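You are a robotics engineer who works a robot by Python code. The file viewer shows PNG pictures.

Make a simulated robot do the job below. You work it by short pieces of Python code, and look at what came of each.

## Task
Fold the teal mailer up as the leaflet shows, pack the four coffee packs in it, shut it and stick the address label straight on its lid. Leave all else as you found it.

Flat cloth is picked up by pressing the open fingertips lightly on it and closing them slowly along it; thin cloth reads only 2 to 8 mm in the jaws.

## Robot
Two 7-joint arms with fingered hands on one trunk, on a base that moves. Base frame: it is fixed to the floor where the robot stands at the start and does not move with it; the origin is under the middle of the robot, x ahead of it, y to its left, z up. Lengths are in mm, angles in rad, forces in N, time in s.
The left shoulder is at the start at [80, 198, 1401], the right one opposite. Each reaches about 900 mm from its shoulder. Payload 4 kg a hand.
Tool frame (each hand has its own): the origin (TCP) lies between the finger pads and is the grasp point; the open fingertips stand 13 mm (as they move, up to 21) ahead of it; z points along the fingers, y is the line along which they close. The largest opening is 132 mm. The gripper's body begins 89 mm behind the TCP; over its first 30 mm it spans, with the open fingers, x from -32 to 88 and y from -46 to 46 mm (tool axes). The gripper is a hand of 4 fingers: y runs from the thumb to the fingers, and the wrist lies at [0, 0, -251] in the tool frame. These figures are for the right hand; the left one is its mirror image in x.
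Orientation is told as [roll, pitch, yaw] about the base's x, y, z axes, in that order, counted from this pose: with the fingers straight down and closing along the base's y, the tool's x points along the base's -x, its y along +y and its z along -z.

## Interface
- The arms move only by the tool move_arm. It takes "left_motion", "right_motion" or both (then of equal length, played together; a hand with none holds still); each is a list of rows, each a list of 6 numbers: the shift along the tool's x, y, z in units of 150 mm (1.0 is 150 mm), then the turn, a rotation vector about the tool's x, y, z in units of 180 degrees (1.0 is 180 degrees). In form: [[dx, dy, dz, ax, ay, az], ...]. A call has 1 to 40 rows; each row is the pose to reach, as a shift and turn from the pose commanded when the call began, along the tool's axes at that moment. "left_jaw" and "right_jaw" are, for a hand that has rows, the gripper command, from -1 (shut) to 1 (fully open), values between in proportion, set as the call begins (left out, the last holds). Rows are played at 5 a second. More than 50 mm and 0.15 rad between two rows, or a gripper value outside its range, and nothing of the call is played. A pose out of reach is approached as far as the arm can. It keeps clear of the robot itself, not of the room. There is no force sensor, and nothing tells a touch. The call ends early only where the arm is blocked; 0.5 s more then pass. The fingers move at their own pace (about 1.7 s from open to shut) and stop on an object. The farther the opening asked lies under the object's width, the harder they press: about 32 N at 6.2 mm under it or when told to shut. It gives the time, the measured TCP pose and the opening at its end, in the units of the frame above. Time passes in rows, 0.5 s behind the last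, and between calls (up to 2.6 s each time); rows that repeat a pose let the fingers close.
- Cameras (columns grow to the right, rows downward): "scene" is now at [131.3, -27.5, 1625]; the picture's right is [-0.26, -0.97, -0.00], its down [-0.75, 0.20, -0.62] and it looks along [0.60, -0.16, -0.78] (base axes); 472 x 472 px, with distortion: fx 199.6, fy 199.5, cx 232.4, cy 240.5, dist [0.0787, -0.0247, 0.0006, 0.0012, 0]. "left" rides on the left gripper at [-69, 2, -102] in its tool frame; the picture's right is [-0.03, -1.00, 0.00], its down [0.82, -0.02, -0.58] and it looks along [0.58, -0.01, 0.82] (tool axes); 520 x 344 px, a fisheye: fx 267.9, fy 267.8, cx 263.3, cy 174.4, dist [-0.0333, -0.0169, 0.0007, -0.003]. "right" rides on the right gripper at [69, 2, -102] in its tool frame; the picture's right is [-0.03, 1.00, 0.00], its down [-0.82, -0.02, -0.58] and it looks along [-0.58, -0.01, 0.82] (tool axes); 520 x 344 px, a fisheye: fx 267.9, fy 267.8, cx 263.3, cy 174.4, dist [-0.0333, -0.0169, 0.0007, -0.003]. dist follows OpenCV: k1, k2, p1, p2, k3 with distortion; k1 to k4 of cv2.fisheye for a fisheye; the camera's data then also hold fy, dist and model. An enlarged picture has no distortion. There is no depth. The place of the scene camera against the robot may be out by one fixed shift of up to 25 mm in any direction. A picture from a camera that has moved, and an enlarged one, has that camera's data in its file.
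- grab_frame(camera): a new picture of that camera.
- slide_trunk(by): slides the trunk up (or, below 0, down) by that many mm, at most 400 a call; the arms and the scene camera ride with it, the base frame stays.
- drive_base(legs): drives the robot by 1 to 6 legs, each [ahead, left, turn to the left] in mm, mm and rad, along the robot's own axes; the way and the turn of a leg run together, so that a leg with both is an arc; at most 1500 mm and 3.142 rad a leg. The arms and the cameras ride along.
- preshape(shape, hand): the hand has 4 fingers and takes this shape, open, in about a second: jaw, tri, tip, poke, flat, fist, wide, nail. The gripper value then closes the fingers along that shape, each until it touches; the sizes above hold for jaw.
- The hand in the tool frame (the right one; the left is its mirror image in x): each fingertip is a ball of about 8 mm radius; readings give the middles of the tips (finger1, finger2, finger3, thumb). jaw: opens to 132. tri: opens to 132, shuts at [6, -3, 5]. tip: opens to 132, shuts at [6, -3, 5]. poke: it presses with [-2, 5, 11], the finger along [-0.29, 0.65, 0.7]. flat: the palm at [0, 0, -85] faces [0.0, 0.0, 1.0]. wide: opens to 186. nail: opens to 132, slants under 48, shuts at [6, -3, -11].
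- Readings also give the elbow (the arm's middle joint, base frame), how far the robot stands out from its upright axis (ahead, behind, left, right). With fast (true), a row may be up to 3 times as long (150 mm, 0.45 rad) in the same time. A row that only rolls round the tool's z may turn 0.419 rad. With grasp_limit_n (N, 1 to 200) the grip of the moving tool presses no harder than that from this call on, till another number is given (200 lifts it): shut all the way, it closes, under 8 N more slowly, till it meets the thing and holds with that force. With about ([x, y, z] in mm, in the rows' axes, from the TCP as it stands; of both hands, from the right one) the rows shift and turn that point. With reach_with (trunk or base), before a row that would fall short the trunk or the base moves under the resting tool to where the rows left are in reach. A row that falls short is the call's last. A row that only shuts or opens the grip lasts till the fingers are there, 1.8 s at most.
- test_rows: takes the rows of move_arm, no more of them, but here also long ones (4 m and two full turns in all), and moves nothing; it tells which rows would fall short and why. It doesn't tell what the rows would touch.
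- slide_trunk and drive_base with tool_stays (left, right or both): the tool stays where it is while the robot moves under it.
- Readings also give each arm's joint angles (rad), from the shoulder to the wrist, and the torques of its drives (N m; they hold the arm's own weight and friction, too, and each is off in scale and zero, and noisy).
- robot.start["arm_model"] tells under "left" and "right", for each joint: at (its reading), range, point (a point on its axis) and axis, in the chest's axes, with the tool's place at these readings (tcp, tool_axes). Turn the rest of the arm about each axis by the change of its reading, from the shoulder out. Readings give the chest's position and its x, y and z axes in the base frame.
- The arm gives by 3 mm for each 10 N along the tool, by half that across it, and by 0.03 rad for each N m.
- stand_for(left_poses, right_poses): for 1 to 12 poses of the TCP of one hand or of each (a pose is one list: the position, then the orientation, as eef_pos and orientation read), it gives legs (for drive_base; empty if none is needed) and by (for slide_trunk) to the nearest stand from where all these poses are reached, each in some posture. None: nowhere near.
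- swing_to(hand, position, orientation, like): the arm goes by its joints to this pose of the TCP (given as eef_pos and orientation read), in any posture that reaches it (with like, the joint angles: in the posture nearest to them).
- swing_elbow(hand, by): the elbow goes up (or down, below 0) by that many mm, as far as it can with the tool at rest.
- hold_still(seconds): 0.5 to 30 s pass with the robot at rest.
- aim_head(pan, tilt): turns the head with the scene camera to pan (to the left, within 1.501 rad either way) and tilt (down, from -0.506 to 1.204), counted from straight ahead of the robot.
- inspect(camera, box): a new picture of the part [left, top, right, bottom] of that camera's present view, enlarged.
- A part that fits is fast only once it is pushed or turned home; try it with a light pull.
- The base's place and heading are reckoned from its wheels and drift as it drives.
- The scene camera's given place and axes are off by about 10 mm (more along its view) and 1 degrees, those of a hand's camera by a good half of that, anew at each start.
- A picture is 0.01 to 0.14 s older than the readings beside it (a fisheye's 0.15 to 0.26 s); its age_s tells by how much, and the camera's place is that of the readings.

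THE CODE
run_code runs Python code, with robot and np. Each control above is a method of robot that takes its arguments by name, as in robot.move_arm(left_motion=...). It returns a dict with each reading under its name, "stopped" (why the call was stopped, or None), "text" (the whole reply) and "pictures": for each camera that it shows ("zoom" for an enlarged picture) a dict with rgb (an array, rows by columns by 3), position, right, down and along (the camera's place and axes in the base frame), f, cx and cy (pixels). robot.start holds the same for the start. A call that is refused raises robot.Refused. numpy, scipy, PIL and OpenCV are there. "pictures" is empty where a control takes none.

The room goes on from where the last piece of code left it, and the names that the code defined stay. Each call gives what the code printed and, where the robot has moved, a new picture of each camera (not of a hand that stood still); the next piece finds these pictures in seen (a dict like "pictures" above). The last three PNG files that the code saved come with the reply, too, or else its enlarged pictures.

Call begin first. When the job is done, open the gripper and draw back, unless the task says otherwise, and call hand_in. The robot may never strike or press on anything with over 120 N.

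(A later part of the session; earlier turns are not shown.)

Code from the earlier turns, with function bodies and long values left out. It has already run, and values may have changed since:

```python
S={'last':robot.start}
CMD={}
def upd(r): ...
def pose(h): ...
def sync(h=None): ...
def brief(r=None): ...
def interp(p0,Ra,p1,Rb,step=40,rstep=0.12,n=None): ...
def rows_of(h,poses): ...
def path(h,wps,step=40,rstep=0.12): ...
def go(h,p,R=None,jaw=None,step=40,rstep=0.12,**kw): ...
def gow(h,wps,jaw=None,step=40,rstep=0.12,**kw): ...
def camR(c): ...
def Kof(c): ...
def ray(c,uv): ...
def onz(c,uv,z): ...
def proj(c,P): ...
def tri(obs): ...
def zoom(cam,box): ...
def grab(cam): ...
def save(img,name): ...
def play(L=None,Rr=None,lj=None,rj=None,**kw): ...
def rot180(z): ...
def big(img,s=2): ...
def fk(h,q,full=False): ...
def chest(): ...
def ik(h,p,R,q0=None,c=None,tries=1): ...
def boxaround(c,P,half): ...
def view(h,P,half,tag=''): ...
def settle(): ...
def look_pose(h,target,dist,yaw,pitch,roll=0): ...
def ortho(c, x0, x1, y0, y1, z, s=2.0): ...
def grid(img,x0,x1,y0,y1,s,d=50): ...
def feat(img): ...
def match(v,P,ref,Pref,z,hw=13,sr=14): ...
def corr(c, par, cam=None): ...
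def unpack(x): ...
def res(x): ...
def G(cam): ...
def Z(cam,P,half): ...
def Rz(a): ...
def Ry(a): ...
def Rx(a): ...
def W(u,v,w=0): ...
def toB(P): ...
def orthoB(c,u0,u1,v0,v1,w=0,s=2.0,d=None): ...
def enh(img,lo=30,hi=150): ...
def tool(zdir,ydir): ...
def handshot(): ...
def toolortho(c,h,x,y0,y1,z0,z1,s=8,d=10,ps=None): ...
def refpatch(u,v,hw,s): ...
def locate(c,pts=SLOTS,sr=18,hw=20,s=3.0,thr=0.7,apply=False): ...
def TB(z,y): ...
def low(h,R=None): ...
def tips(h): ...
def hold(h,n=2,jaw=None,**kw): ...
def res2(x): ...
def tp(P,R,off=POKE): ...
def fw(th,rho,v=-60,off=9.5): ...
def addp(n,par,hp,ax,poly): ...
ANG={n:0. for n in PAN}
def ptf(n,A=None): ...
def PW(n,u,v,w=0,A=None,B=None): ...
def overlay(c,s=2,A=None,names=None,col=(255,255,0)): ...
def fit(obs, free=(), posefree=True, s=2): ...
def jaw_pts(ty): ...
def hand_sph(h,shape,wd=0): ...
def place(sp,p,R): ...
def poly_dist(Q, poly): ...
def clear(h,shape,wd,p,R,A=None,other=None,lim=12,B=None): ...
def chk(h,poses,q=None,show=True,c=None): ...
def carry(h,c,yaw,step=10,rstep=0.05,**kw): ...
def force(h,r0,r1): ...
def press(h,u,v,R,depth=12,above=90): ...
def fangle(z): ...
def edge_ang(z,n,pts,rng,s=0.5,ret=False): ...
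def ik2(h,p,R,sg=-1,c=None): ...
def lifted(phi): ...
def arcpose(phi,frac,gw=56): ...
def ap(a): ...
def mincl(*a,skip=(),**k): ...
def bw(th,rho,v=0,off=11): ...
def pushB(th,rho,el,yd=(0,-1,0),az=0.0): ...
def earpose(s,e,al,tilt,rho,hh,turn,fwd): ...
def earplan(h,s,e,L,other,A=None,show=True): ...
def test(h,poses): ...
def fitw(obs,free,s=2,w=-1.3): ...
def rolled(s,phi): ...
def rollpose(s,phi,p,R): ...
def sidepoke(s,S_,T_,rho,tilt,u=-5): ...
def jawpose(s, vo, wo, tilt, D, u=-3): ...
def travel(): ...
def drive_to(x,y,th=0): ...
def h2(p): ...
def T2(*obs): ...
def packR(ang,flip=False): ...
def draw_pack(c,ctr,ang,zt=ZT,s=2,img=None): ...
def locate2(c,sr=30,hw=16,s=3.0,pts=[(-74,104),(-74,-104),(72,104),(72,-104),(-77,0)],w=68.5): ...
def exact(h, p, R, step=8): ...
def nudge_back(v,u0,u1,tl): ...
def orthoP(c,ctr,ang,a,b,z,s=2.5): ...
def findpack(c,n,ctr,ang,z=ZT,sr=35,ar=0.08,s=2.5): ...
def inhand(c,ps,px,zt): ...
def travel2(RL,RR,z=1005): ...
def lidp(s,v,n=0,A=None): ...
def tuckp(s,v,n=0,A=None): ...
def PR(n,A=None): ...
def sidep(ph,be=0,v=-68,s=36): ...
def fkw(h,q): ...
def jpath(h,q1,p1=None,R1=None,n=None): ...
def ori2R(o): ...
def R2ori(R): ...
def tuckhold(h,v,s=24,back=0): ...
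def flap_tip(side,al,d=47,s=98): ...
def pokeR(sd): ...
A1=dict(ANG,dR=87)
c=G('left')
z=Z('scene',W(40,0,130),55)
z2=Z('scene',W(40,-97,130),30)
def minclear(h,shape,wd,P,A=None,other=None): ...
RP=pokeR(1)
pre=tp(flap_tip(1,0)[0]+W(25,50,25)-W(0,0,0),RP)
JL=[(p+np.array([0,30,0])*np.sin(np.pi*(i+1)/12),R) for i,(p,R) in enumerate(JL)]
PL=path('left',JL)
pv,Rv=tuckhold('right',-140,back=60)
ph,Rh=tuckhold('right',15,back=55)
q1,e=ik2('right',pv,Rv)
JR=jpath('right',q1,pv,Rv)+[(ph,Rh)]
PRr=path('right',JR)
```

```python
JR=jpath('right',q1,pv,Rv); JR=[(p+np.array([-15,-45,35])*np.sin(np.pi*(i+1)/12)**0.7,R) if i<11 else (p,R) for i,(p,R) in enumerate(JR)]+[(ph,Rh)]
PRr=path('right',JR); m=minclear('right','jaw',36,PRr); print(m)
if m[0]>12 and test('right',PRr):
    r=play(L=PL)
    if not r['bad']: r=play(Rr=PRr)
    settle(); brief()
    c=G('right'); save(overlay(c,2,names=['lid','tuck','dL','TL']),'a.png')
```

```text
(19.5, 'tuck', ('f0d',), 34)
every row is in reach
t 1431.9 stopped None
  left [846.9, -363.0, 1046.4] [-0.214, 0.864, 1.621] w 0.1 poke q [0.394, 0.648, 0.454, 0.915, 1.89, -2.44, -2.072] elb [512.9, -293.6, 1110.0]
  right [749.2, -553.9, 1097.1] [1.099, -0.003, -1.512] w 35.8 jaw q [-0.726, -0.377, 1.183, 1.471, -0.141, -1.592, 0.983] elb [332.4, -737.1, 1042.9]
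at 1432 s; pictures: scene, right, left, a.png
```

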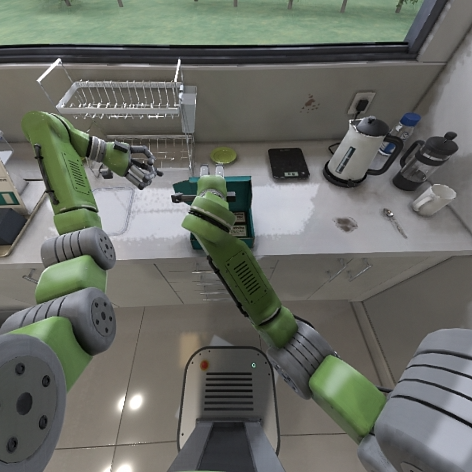

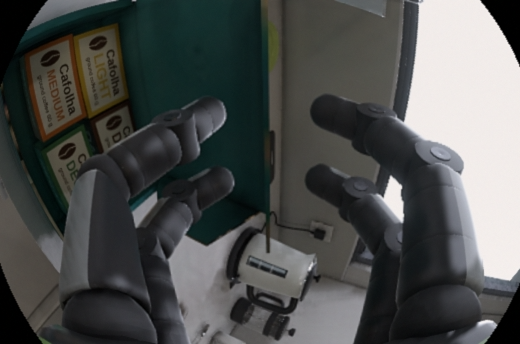

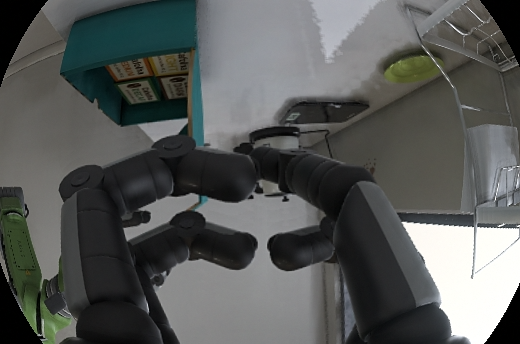

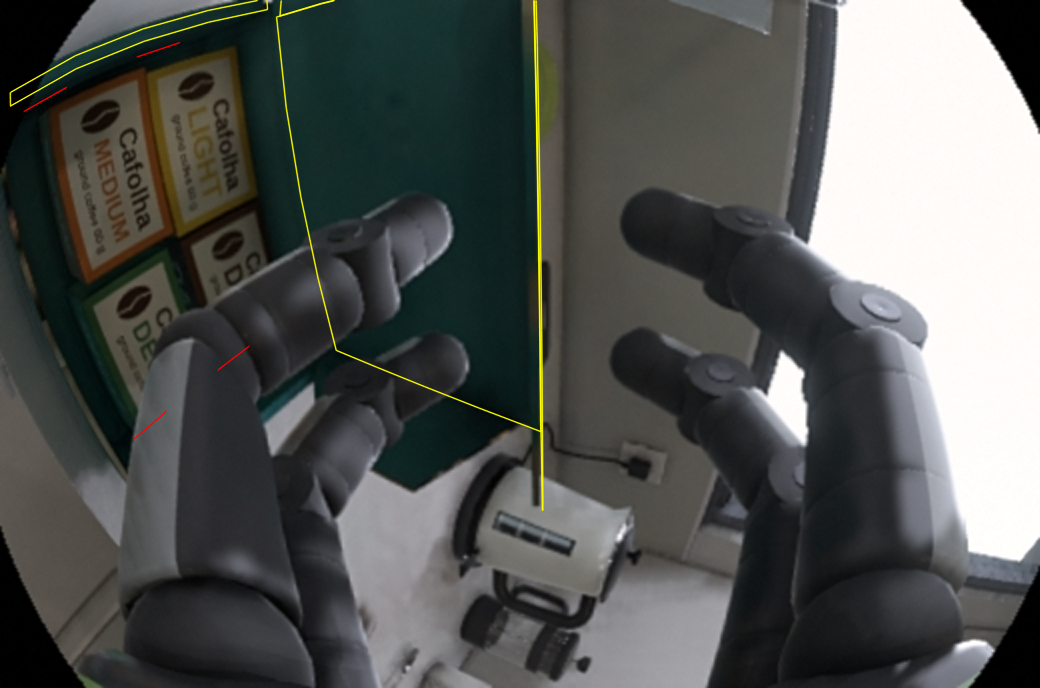

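```python
ph,Rh=tuckhold('right',15,s=23)
print(exact('right',ph,Rh,step=10))
hold('right',7,jaw=-1,grasp_limit_n=30)
wp=[tp(flap_tip(1,-15)[0],RP)+(15,)]+[tp(flap_tip(1,al)[0],RP)+(6,) for al in np.arange(-5,111,5)]
if test('left',path('left',wp)):
    r=gow('left',wp)
    A1=dict(ANG,dL=110)
    z=Z('scene',W(50,80,130),40); save(overlay(z,2,A=A1,names=['lid','tuck','dL','TL','TR']),'a.png')
    upd(robot.hold_still(seconds=12))
    gow('left',[tp(flap_tip(1,al)[0],RP)+(8,) for al in np.arange(100,59,-10)]); settle()
    A1=dict(ANG,dL=87)
    z=Z('scene',W(50,80,130),40); save(overlay(z,2,A=A1,names=['lid','tuck','dL','TL','TR']),'b.png')
```

```text
[0.  0.1 0.9]
every row is in reach
at 1460 s; pictures: scene, right, left, a.png, b.png
```

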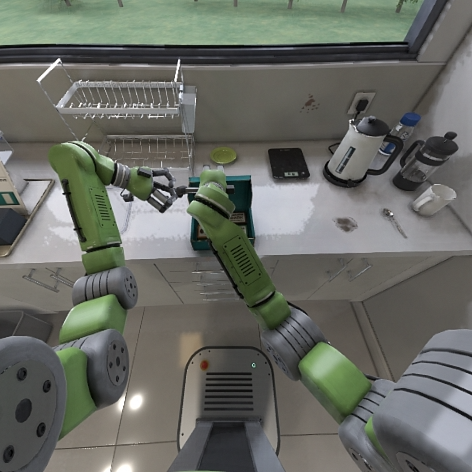

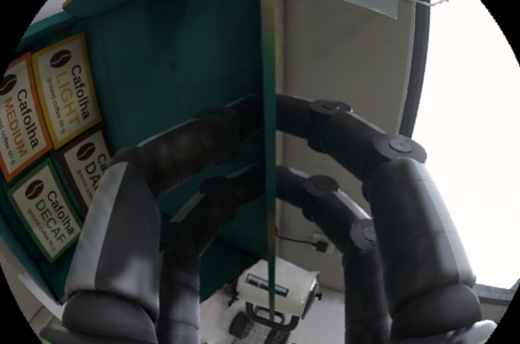

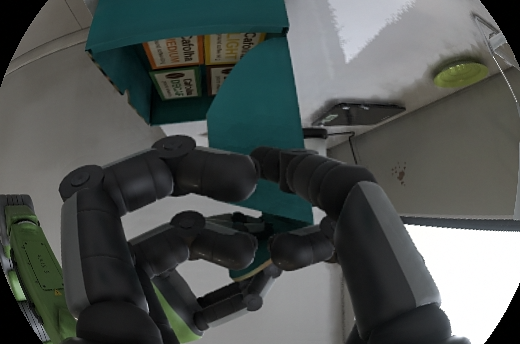

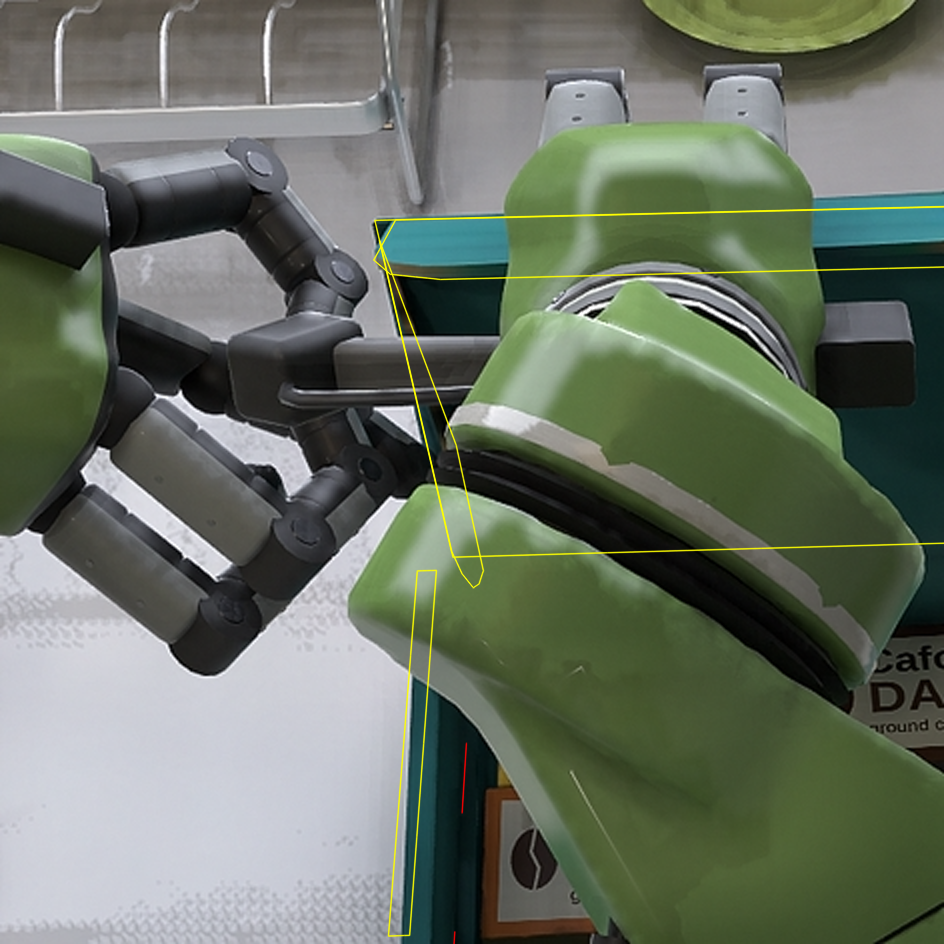

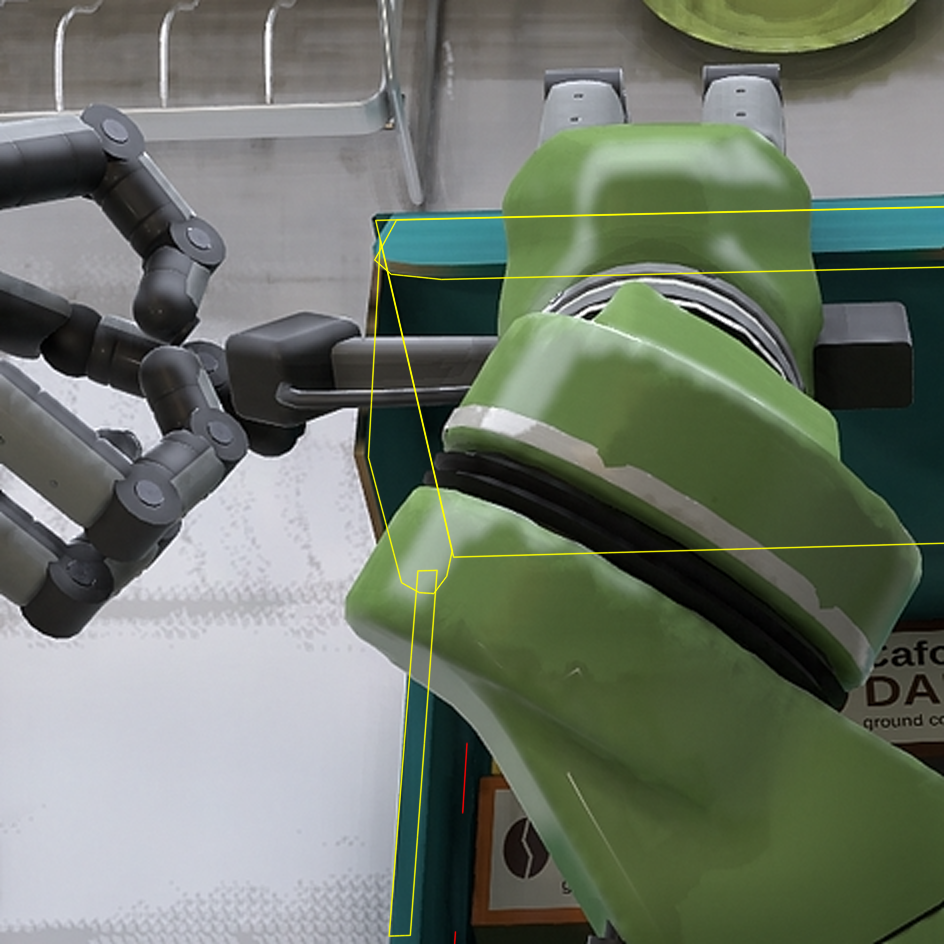

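```python
gow('left',[tp(flap_tip(1,al)[0],RP)+(6,) for al in list(np.arange(70,111,5))+[115]])
upd(robot.hold_still(seconds=13))
gow('left',[tp(flap_tip(1,al)[0],RP)+(8,) for al in np.arange(100,59,-10)]+[tp(flap_tip(1,60)[0]+W(-10,70,30)-W(0,0,0),RP)])
hold('right',5,jaw=30/66-1)
gow('right',[tuckhold('right',15,back=60)+(12,),tuckhold('right',-200,back=60)]); settle()
z=Z('scene',W(0,0,60),60); locate2(z,pts=[(-74,104),(-74,-104)])
ANG['dL']=90
z=Z('scene',W(40,0,130),50); save(overlay(z,2,names=['lid','tuck','dR','dL','TL','TR','F']),'a.png')
zL=Z('scene',W(30,97,120),26); zR=Z('scene',W(30,-97,120),26); save(np.hstack([big(zL['rgb'],2)[:,200:750],big(zR['rgb'],2)[:,200:750]]),'b.png')
```

```text
(-74, 104) [-2.7 -1. ] 0.97
   (-74, -104) [-1.3 -1.3] 0.96
{'c': array([ 750.51, -568.84,  853.2 ]), 'yaw': np.float64(0.05971088194100163)}
at 1484 s; pictures: scene, right, left, a.png, b.png
```

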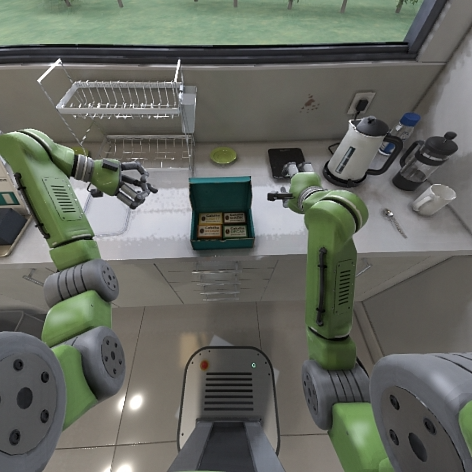

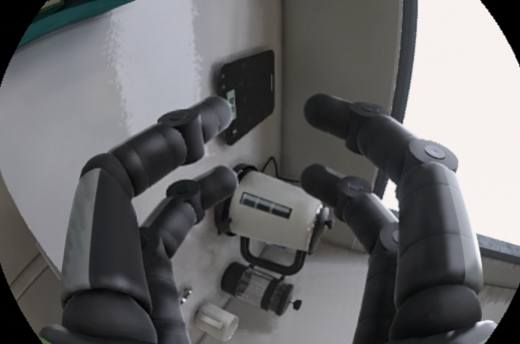

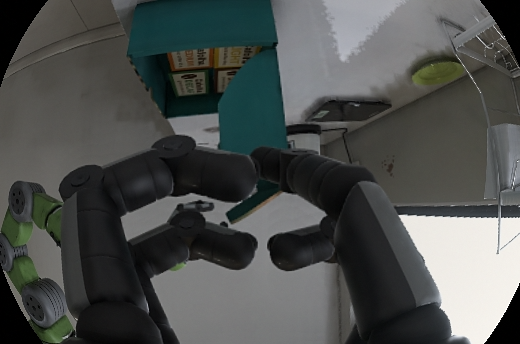

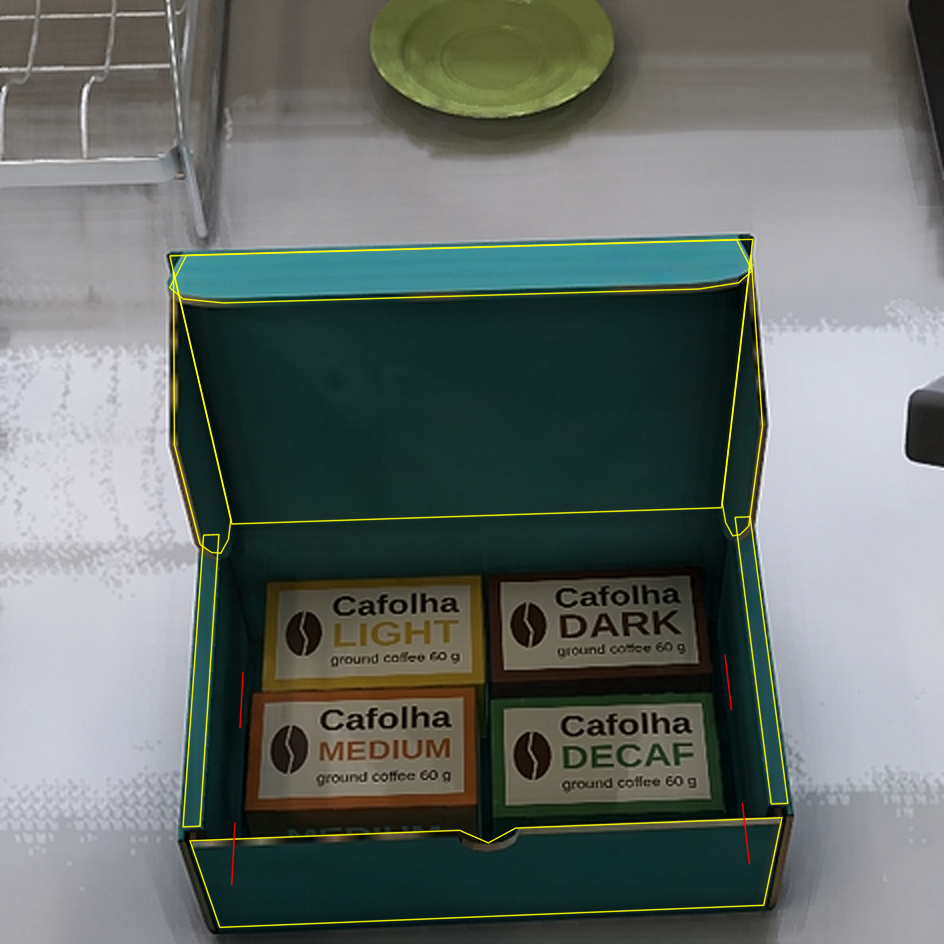

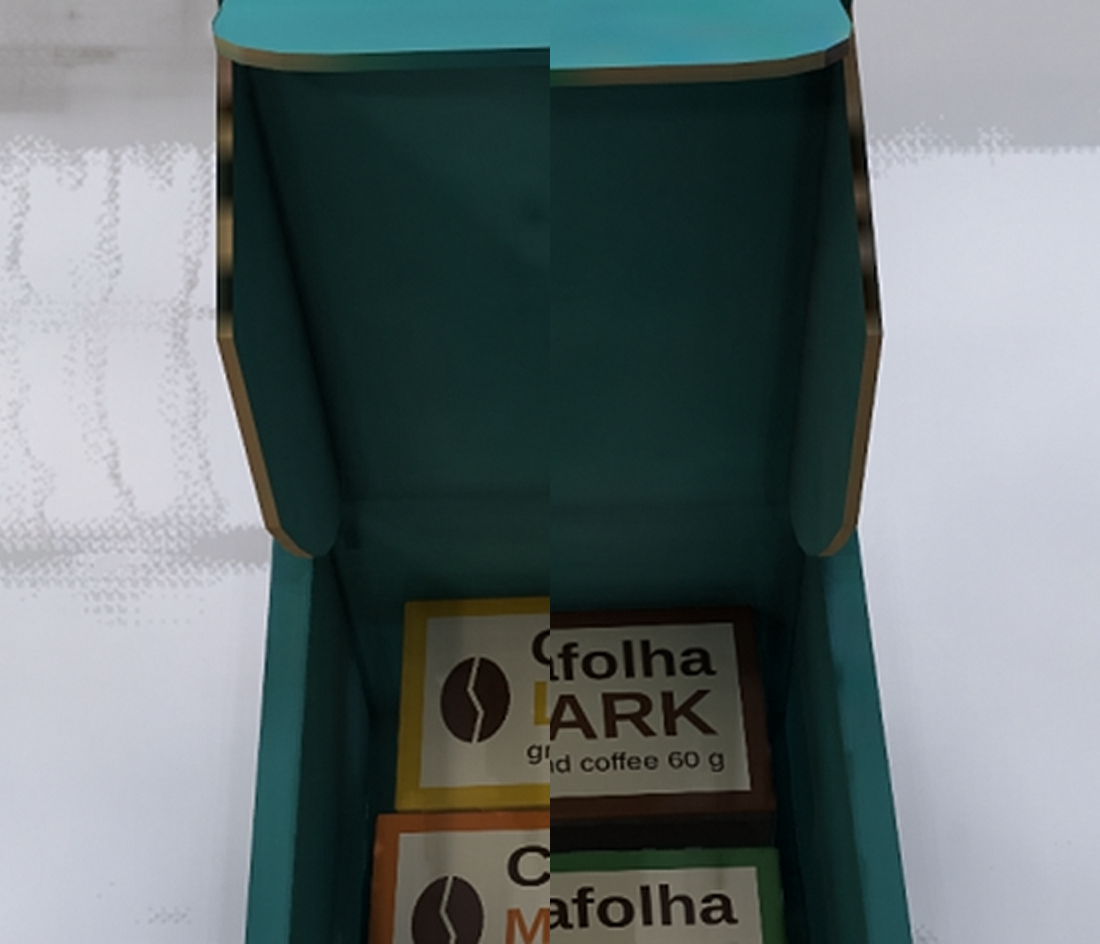

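```python
cR=G('right'); p,R=pose('right'); offR=(np.array(cR['position'])-p)@R; print(offR)
def campose(Cw,R,off): return Cw-R@off,R
M=PR('tuck')
Rl=TB([0.80,0.35,-0.5],[0.5,0,0.8])
views={}
for sd in(-1,1):
    ps=campose(W(-140,sd*100.5,215),Rl,offR); print(toB(ps[0]),ik2('right',*ps))
    P=path('right',[ps]); print(minclear('right','jaw',30,P))
    if test('right',P):
        play(Rr=P); exact('right',*ps); zz=Z('right',W(20,sd*100,110),100); views[sd]=zz; print(toB(zz['position']))
save(np.hstack([enh(big(views[k]['rgb'],2))[:,250:800] for k in(1,-1) if k in views]),'a.png')
```

```text
[  63.91   -1.66 -100.23]
[ -40.58 -125.55  154.82] (array([ 0.02, -0.89,  1.25,  1.65,  0.83, -1.25,  0.05]), 0.0)
(33.1, 'dR', ('f0d',), 3)
every row is in reach
[-140.6  -100.27  215.57]
[-40.58  75.45 154.82] (array([-0.68, -0.49,  0.98,  1.62,  0.14, -1.26,  0.77]), 0.0)
(23.0, 'dR', ('f1d',), 0)
every row is in reach
[-139.36   99.81  214.18]
at 1490 s; pictures: scene, right, a.png
```

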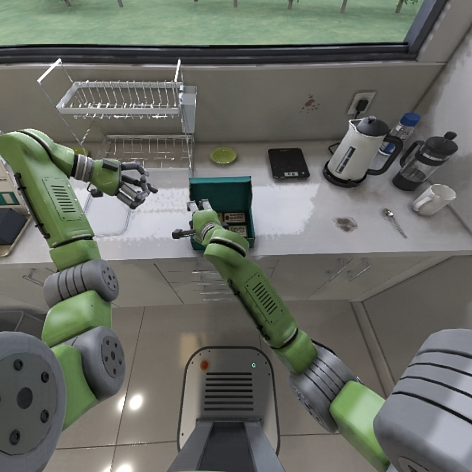

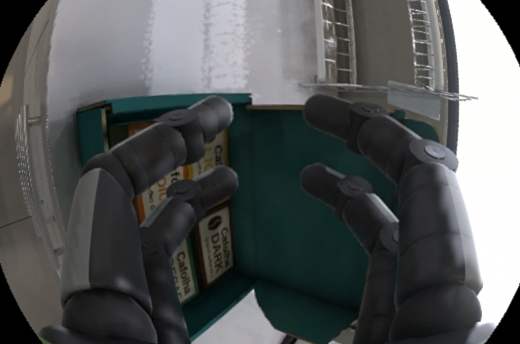

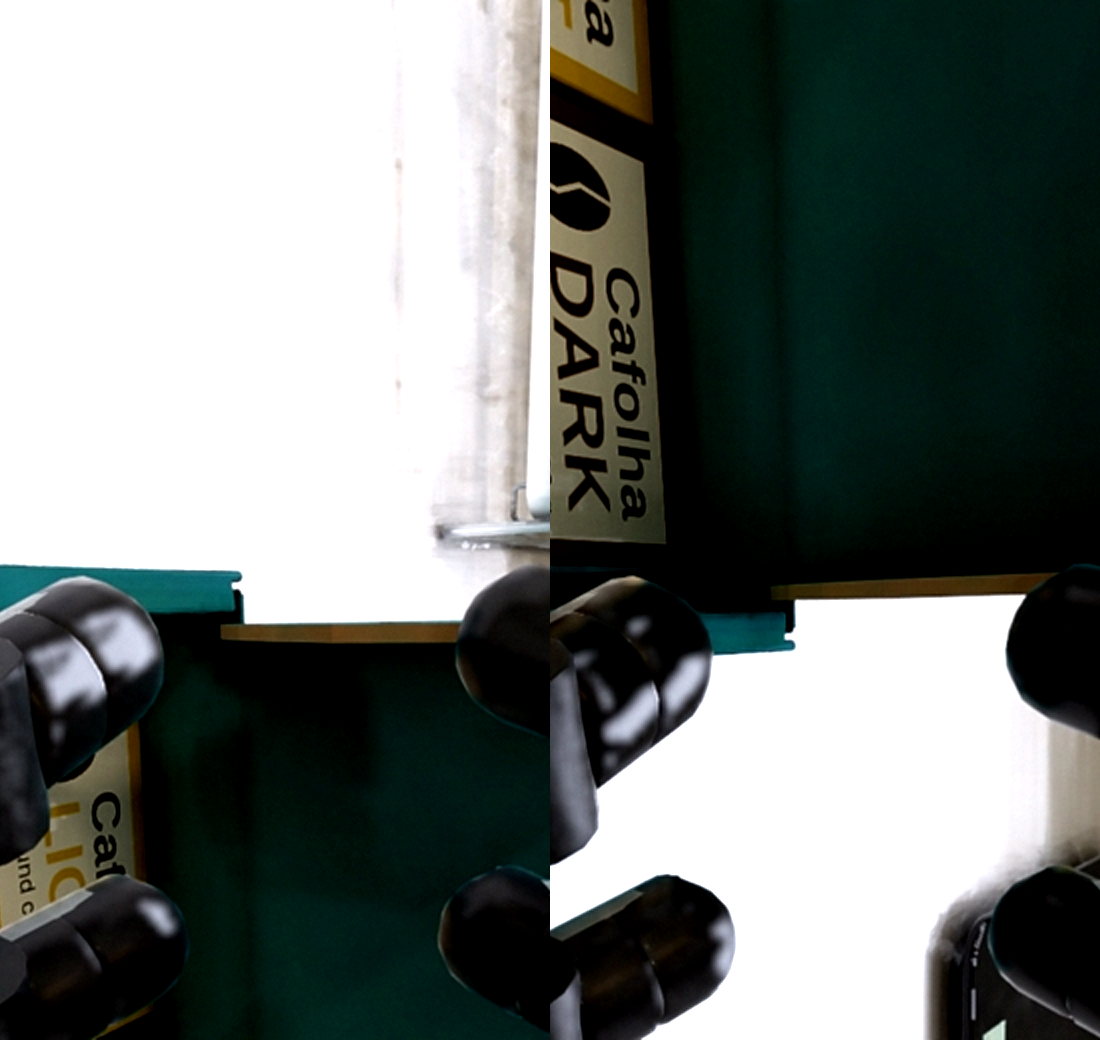

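```python
OFF=-1.35-8-0.3
def AT(th,ph=None): return dict(ANG,lid=180-ANG['B']-th,tuck=ANG['tuck'] if ph is None else ph)
def rearpose(th,a,tau,o,v=0):
    Cr=lidp(139-a,v,OFF,AT(th)); t=np.radians(tau)
    R=TB([np.sin(t),0,-np.cos(t)],[np.cos(t),0,np.sin(t)])
    return Cr-R[:,1]*(o/2+8)-R[:,2]*5,R
def straddle(th,ph,d=42,o=52,v=0):
    A=AT(th,ph); Cf=tuckp(d,v,OFF,A); D=o+16
    from scipy.optimize import brentq
    a=brentq(lambda a:np.linalg.norm(lidp(139-a,v,OFF,A)-Cf)-D,0,100)
    y=toB(lidp(139-a,v,OFF,A))-toB(Cf); tau=np.degrees(np.arctan2(y[2],y[0]))
    return rearpose(th,a,tau,o,v),a,tau
for th,ph in((45,58),(45,61),(40,75),(33,90),(27,100),(23,100),(19,100),(17,100)):
    ps,a,tau=straddle(th,ph); A=AT(th,ph)
    print(th,ph,round(a,1),round(tau,1),'tip',toB(tuckp(61,0,-1.35,A)),clear('right','jaw',52,*ps,A=A,lim=8),ik2('right',*ps))
for th,tau in((88,0),(75,0),(60,-5),(45,-10)):
    ps=rearpose(th,26,tau,92); print(th,clear('right','jaw',92,*ps,A=AT(th),lim=15),ik2('right',*ps))
# backstop
for tl in(0.3,0.5):
  for ys in(1,-1):
    RA=TB([0,-tl,-1],[0,ys,0]); pA=W(71+2+1.4+26+1,15,42)
    print(tl,ys,RA[:,0],ik2('left',pA,RA),[clear('left','jaw',60,pA,RA,A=AT(th,ph),other=('right','jaw',52,*straddle(th,ph)[0])) for th,ph in((45,61),(25,100))])
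```

```text
45 58 24.4 -8.8 tip [-84.62   0.   154.84] {'lid': (-1.2, 'f1d'), 'tuck': (-1.1, 'f2d')} (array([-0.43,  0.48,  1.34,  0.03,  1.18, -2.67,  1.52]), 0.0)
45 61 24.9 -7.2 tip [-83.89   0.   151.73] {'lid': (-1.3, 'f0d'), 'tuck': (-1.1, 'f2d')} (array([-0.43,  0.45,  1.38,  0.03,  1.13, -2.62,  1.47]), 0.0)
40 75 28.3 4.6 tip [-83.81  -0.   124.42] {'lid': (-1.3, 'f1d'), 'tuck': (-1.2, 'f3d')} (array([-0.47,  0.1 ,  1.64,  0.17,  0.83, -2.33,  1.28]), 0.0)
33 90 34.6 16.4 tip [-77.52   0.    94.24] {'lid': (-1.3, 'f0d'), 'tuck': (-1.3, 'f2d')} (array([-0.53, -0.23,  1.64,  0.59,  0.62, -2.15,  1.19]), 0.0)
27 100 40.8 23.8 tip [-69.56   0.    74.12] {'lid': (-1.3, 'f0d'), 'tuck': (-1.3, 'f2d')} (array([-0.56, -0.35,  1.5 ,  0.88,  0.48, -2.04,  1.14]), 0.0)
23 100 40.8 27.8 tip [-69.58  -0.    64.14] {'lid': (-1.3, 'f0d'), 'tuck': (-1.3, 'f2d')} (array([-0.59, -0.4 ,  1.4 ,  1.05,  0.41, -1.98,  1.12]), 0.0)
19 100 40.8 31.8 tip [-68.89   0.    54.17] {'F': (-1.9, 'f3d'), 'lid': (-1.3, 'f0d'), 'tuck': (-1.3, 'f2d')} (array([-0.61, -0.43,  1.29,  1.19,  0.33, -1.91,  1.1 ]), 0.0)
17 100 40.8 33.8 tip [-68.29   0.    49.22] {'F': (-6.8, 'f2d'), 'lid': (-1.3, 'f1d'), 'tuck': (-1.3, 'f3d')} (array([-0.62, -0.43,  1.23,  1.26,  0.29, -1.87,  1.1 ]), 0.0)
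88 {'lid': (-1.4, 'f0d'), 'tuck': (3.8, 'f0m')} (array([-0.41,  0.64,  1.21,  0.03,  0.91, -2.4 ,  1.27]), 0.0)
75 {'lid': (-1.4, 'f0d'), 'tuck': (9.9, 'f0m')} (array([-0.43,  0.49,  1.36,  0.07,  0.97, -2.47,  1.34]), 0.0)
60 {'lid': (-1.4, 'f0d')} (array([-0.43,  0.45,  1.41,  0.03,  1.11, -2.62,  1.47]), 0.0)
45 {'lid': (-1.2, 'f0d')} (array([-0.43,  0.42,  1.42,  0.03,  1.28, -2.77,  1.62]), 0.0)
0.3 1 [-1.   -0.06  0.  ] (array([-0.14,  0.7 ,  0.73,  0.15,  0.87, -1.84,  2.34]), 0.0) [{'B': (-2.4, 'f1p'), 'lid': (-1.8, 'f1p'), 'hand': (30.4, 'lamp', 'f0m')}, {'B': (-2.4, 'f1p'), 'lid': (-1.1, 'f1p')}]
0.3 -1 [1.   0.06 0.  ] (array([-0.14,  0.68,  0.65,  0.3 ,  0.9 , -1.92, -0.75]), 0.0) [{'B': (-2.4, 'f3p'), 'lid': (-1.8, 'f3p'), 'hand': (18.9, 'cam', 'f0d')}, {'B': (-2.4, 'f3p'), 'lid': (-1.1, 'f3p'), 'hand': (22.4, 'cam', 'f0m')}]
0.5 1 [-1.   -0.06  0.  ] (array([-0.07,  0.66,  0.77,  0.11,  1.02, -1.79,  2.22]), 0.0) [{'B': (-2.5, 'f1p'), 'lid': (-1.5, 'f1p'), 'dL': (10.6, 'f1p')}, {'B': (-2.5, 'f1p'), 'lid': (-0.9, 'f1p'), 'dL': (11.1, 'f1p')}]
0.5 -1 [1.   0.06 0.  ] (array([-0.07,  0.64,  0.67,  0.29,  1.06, -1.88, -0.84]), 0.0) [{'B': (-2.5, 'f3p'), 'lid': (-1.5, 'f3p'), 'dL': (10.6, 'f3p'), 'hand': (34.0, 'cam', 'f0d')}, {'B': (-2.5, 'f3p'), 'lid': (-0.9, 'f3p'), 'dL': (11.1, 'f3p'), 'hand': (34.0, 'cam', 'f0m')}]
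at 1490 s; pictures: none, as the robot has not moved
```

```python
th0=180-ANG['B']-ANG['lid']; print(th0)
p,R=rearpose(th0,22,0,92); U=W(1,0,0)-W(0,0,0); V=W(0,1,0)-W(0,0,0); WZ=np.array([0,0,1.])
pre=(p+U*8-V*165,R); pre2=(p+U*8,R)
go('right',CMD['right'][0]-U*25+WZ*20,step=20)
go('right',CMD['right'][0]-V*255,step=30)
q1,e=ik2('right',*pre); print(q1,e)
JR=jpath('right',q1,*pre); JR=[(p_-V*20*np.sin(np.pi*(i+1)/12),R_) for i,(p_,R_) in enumerate(JR)]+[pre2+(20,)]
PRr=path('right',JR); m=minclear('right','jaw',92,PRr); print(m,minclear('right','jaw',92,PRr[:-8]))
if m[0]>5 and test('right',PRr):
    r=play(Rr=PRr,rj=92/66-1); print(exact('right',*pre2)); brief()
    c=G('right'); save(overlay(c,2,names=['lid','tuck','dR','TR','F']),'a.png')
    z=Z('scene',W(40,0,130),60); save(overlay(z,2,names=['lid','tuck','dR','dL','TL','TR','F']),'b.png')
```

```text
87.6482472430779
STOPPED stopped in row 9 (right hand): the arm was blocked (arm near the robot's body); the commanded pose is now the measured one []
[-0.11  0.51  1.38  0.05  1.01 -2.53  1.06] 0.0
(-2.1, 'dR', ('f0d',), 1) (-2.1, 'dR', ('f0d',), 1)
at 1494 s; pictures: scene, right
```

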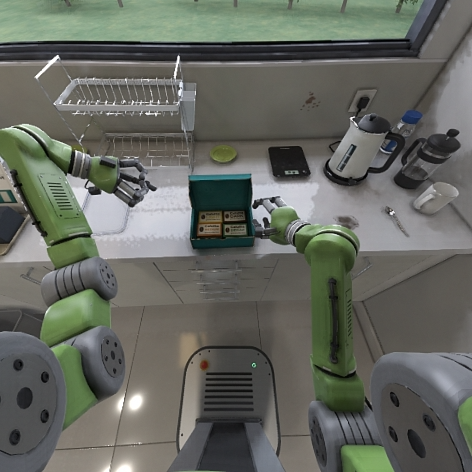

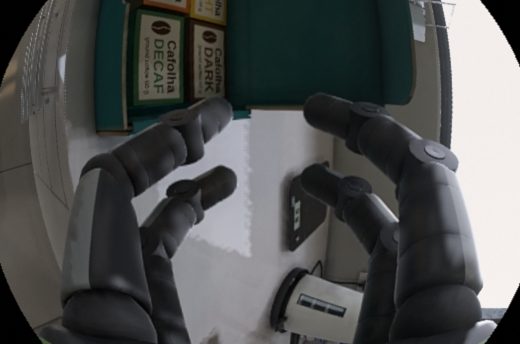

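```python
brief(); print(toB(pose('right')[0]))
go('right',CMD['right'][0]+U*50-V*60+WZ*15,step=20); settle(); brief()
q1,e=ik2('right',*pre); print(q1,e)
JR=jpath('right',q1,*pre); JR=[(p_-V*20*np.sin(np.pi*(i+1)/12),R_) for i,(p_,R_) in enumerate(JR)]+[pre2+(20,)]
PRr=path('right',JR); m=minclear('right','jaw',92,PRr); print(m,minclear('right','jaw',92,PRr[:-8]),test('right',PRr))
```

```text
t 1493.5 stopped stopped in row 9 (right hand): the arm was blocked (arm near the robot's body); the commanded pose is now the measured one
  left [764.2, -364.5, 1051.0] [-0.213, 0.864, 1.623] w 0.1 poke q [0.461, 0.262, 0.846, 1.049, 2.204, -2.742, -1.73] elb [453.9, -304.9, 1074.6]
  right [692.0, -689.0, 1028.3] [1.039, 0.187, -1.201] w 31.1 jaw q [-0.007, -0.869, 1.136, 1.878, 0.831, -1.393, 0.194] elb [220.9, -795.8, 1018.7]
[ -65.58 -116.46  175.1 ]
STOPPED stopped in row 4 (right hand): the arm was blocked (arm near the robot's body); the commanded pose is now the measured one []
t 1495.5 stopped None
  left [763.0, -364.1, 1050.5] [-0.212, 0.863, 1.623] w 0.1 poke q [0.461, 0.262, 0.848, 1.049, 2.206, -2.742, -1.73] elb [457.0, -304.9, 1071.7]
  right [717.0, -715.7, 1034.9] [1.039, 0.186, -1.2] w 31.1 jaw q [0.094, -0.787, 1.175, 1.778, 0.937, -1.466, 0.15] elb [248.1, -793.8, 1017.7]
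[-0.11  0.51  1.38  0.03  1.   -2.51  1.05] 0.0
every row is in reach
(6.5, 'lid', ('f0d',), 14) (13.5, 'tuck', ('cam',), 8) True
at 1496 s; pictures: scene, right
```

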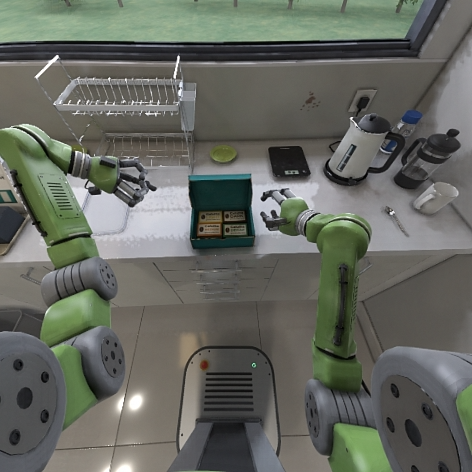

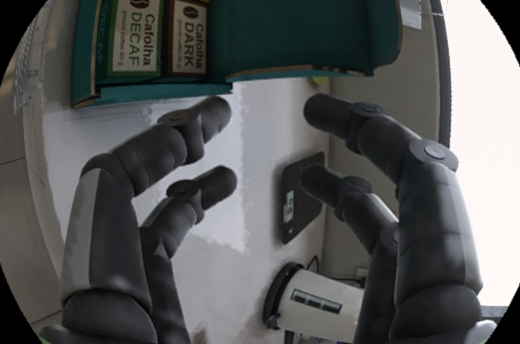

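```python
pre=(pre2[0]-V*190,pre2[1]); q1,e=ik2('right',*pre)
JR=jpath('right',q1,*pre); JR=[(p_-V*15*np.sin(np.pi*(i+1)/12),R_) for i,(p_,R_) in enumerate(JR)]
PRr=path('right',JR); m=minclear('right','jaw',92,PRr); print(m)
r=play(Rr=PRr); brief()
if not r['bad']:
    hold('right',5,jaw=92/66-1)
    P=path('right',[pre2+(20,)]); print(minclear('right','jaw',92,P))
    play(Rr=P); print(exact('right',*pre2)); brief()
    c=G('right'); save(overlay(c,2,names=['lid','tuck','dR','TR','F']),'a.png')
    z=Z('scene',W(40,0,130),60); save(overlay(z,2,names=['lid','tuck','dR','dL','TL','TR','F']),'b.png')
```

```text
(25.1, 'dR', ('f0d',), 1)
t 1498.4 stopped None
  left [763.4, -363.7, 1050.1] [-0.212, 0.863, 1.623] w 0.1 poke q [0.463, 0.257, 0.846, 1.056, 2.204, -2.74, -1.733] elb [454.7, -304.1, 1075.0]
  right [795.5, -758.2, 1043.2] [0.0, 0.004, -1.505] w 31.1 jaw q [-0.059, 0.461, 1.344, 0.194, 1.11, -2.649, 1.11] elb [501.6, -777.8, 1203.1]
(6.5, 'lid', ('f0d',), 3)
[-1.7 -0.3  0.1]
t 1504.9 stopped None
  left [763.2, -363.6, 1051.1] [-0.214, 0.865, 1.623] w 0.1 poke q [0.461, 0.257, 0.855, 1.051, 2.211, -2.747, -1.724] elb [451.9, -302.6, 1071.5]
  right [780.9, -567.7, 1044.6] [0.001, 0.004, -1.503] w 89.8 jaw q [-0.408, 0.668, 1.166, 0.096, 0.981, -2.491, 1.33] elb [505.0, -694.6, 1221.2]
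at 1505 s; pictures: scene, right, a.png, b.png
```

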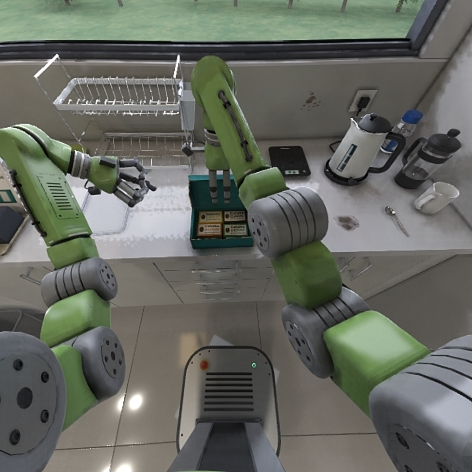

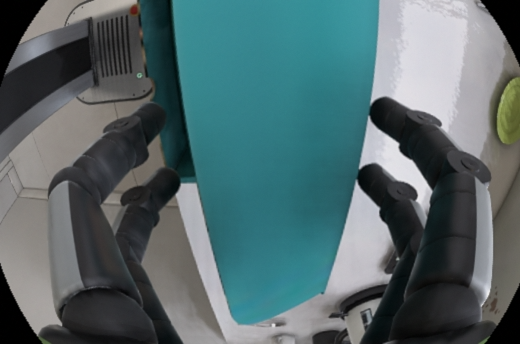

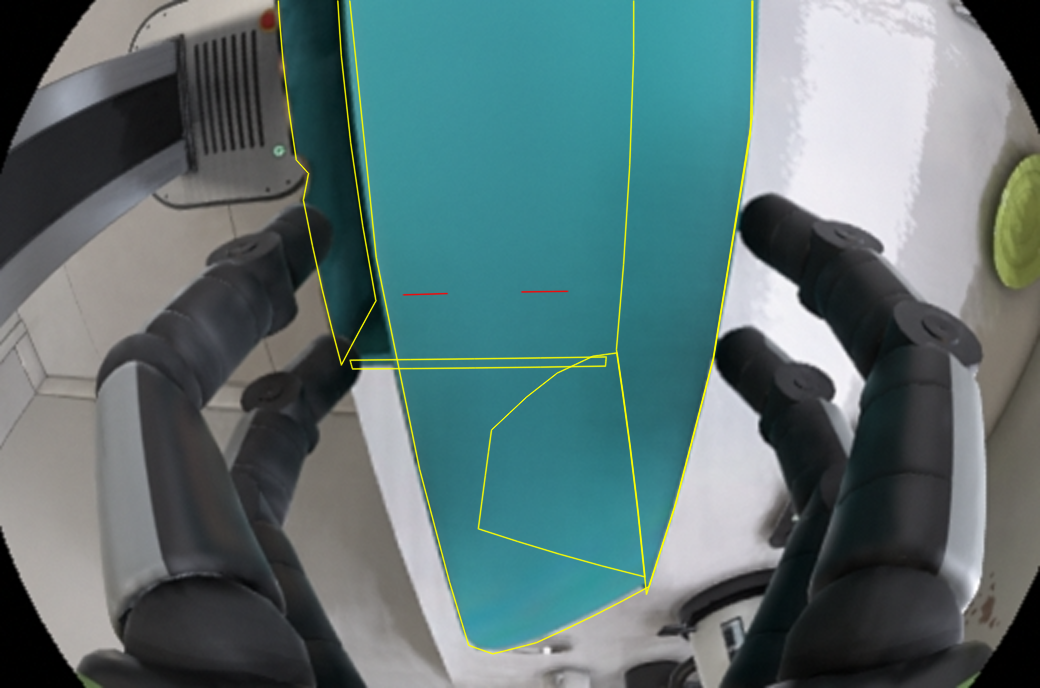

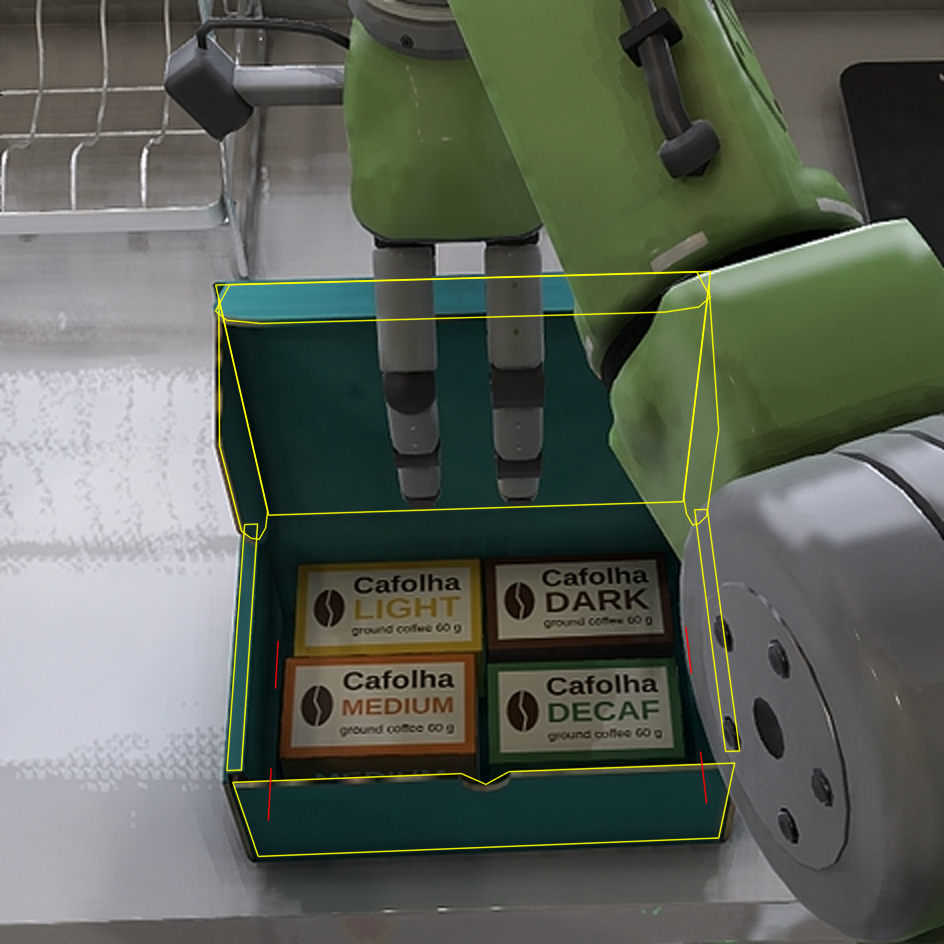

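```python
RA=TB([-0.08,-0.5,-1],[0,1,0]); preA=(W(112,200,110),RA)
upd(robot.preshape(shape='jaw',hand='left')); sync('left'); hold('left',6,jaw=40/66-1)
q1,e=ik('left',*preA,q0=[-0.07,0.66,0.77,0.11,1.02,-1.79,2.22]); print(q1,e)
JL=jpath('left',q1,*preA); PL=path('left',JL)
m=minclear('left','jaw',40,PL,other=('right','jaw',92,*pre2)); print(m,[toB(p) for p,R in JL])
if m[0]>15 and test('left',PL):
    r=play(L=PL); brief()
    if not r['bad']:
        ths=np.arange(th0,44,-3.0); wp=[rearpose(t,22+3*(th0-t)/43,-8*min(1,(th0-t)/35),90)+(6,) for t in ths]
        print(ths[-1],test('right',path('right',wp)))
        gow('right',wp); settle()
        A1=AT(ths[-1])
        c=G('right'); save(overlay(c,2,A=A1,names=['lid','tuck','dR','TR','F']),'a.png')
        z=Z('scene',W(0,0,100),60); save(overlay(z,2,A=A1,names=['lid','tuck','dR','dL','TL','TR','F']),'b.png')
```

```text
[ 0.24  0.97  0.6   0.03  1.21 -2.17  2.21] 0.0007755932868627125
(99, None) [array([ 39.58, 204.87, 189.81]), array([ 53.25, 205.11, 181.72]), array([ 65.8 , 204.93, 173.63]), array([ 77.1 , 204.42, 165.56]), array([ 87.04, 203.66, 157.57]), array([ 95.5 , 202.77, 149.71]), array([102.41, 201.83, 142.05]), array([107.69, 200.96, 134.67]), array([111.3 , 200.24, 127.67]), array([113.21, 199.78, 121.16]), array([113.44, 199.68, 115.23]), array([112., 200., 110.])]
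left hand would fall short: row 17, 18, 19, 20, 21, 22, 23, 24, 25 (row 17: joint 7 at its end (1 is at the shoulder); short by 3.0 mm and 2.112 rad; another posture of the arm reaches the last pose; with reach_with the robot looks for a place from which the rows are in reach)
at 1509 s; pictures: scene, left
```

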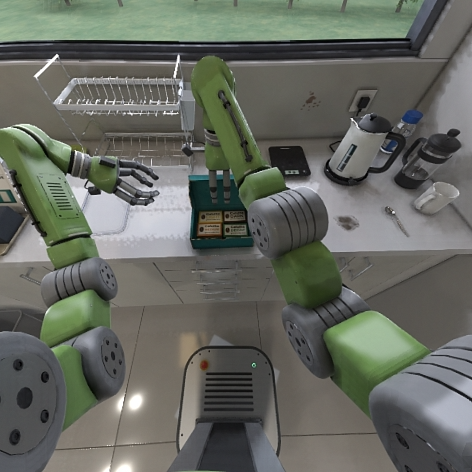

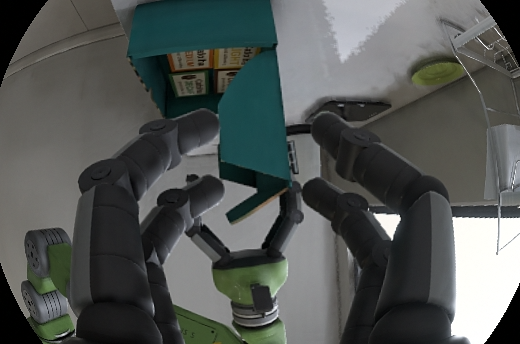

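```python
n=len(PL)//2; ok=False
if test('left',PL[:n]):
    r=play(L=PL[:n])
    if not r['bad'] and test('left',PL[n:]):
        r=play(L=PL[n:]); ok=not r['bad']
brief()
if ok:
    ths=np.arange(th0,44,-3.0); wp=[rearpose(t,22+3*(th0-t)/43,-8*min(1,(th0-t)/35),90)+(6,) for t in ths]
    print(ths[-1])
    if test('right',path('right',wp)):
        gow('right',wp); settle()
        A1=AT(ths[-1])
        c=G('right'); save(overlay(c,2,A=A1,names=['lid','tuck','dR','TR','F']),'a.png')
        z=Z('scene',W(0,0,100),60); save(overlay(z,2,A=A1,names=['lid','tuck','dR','dL','TL','TR','F']),'b.png')
```

```text
every row is in reach
every row is in reach
t 1519.4 stopped None
  left [852.7, -362.5, 963.2] [-0.456, 0.08, 0.062] w 39.4 jaw q [0.237, 0.956, 0.628, 0.012, 1.199, -2.169, 2.206] elb [563.1, -327.5, 1218.4]
  right [781.0, -567.8, 1044.6] [0.0, 0.004, -1.503] w 89.8 jaw q [-0.41, 0.667, 1.169, 0.094, 0.981, -2.492, 1.332] elb [505.0, -694.6, 1221.2]
45.648247243077904
every row is in reach
at 1524 s; pictures: scene, right, left, a.png, b.png
```

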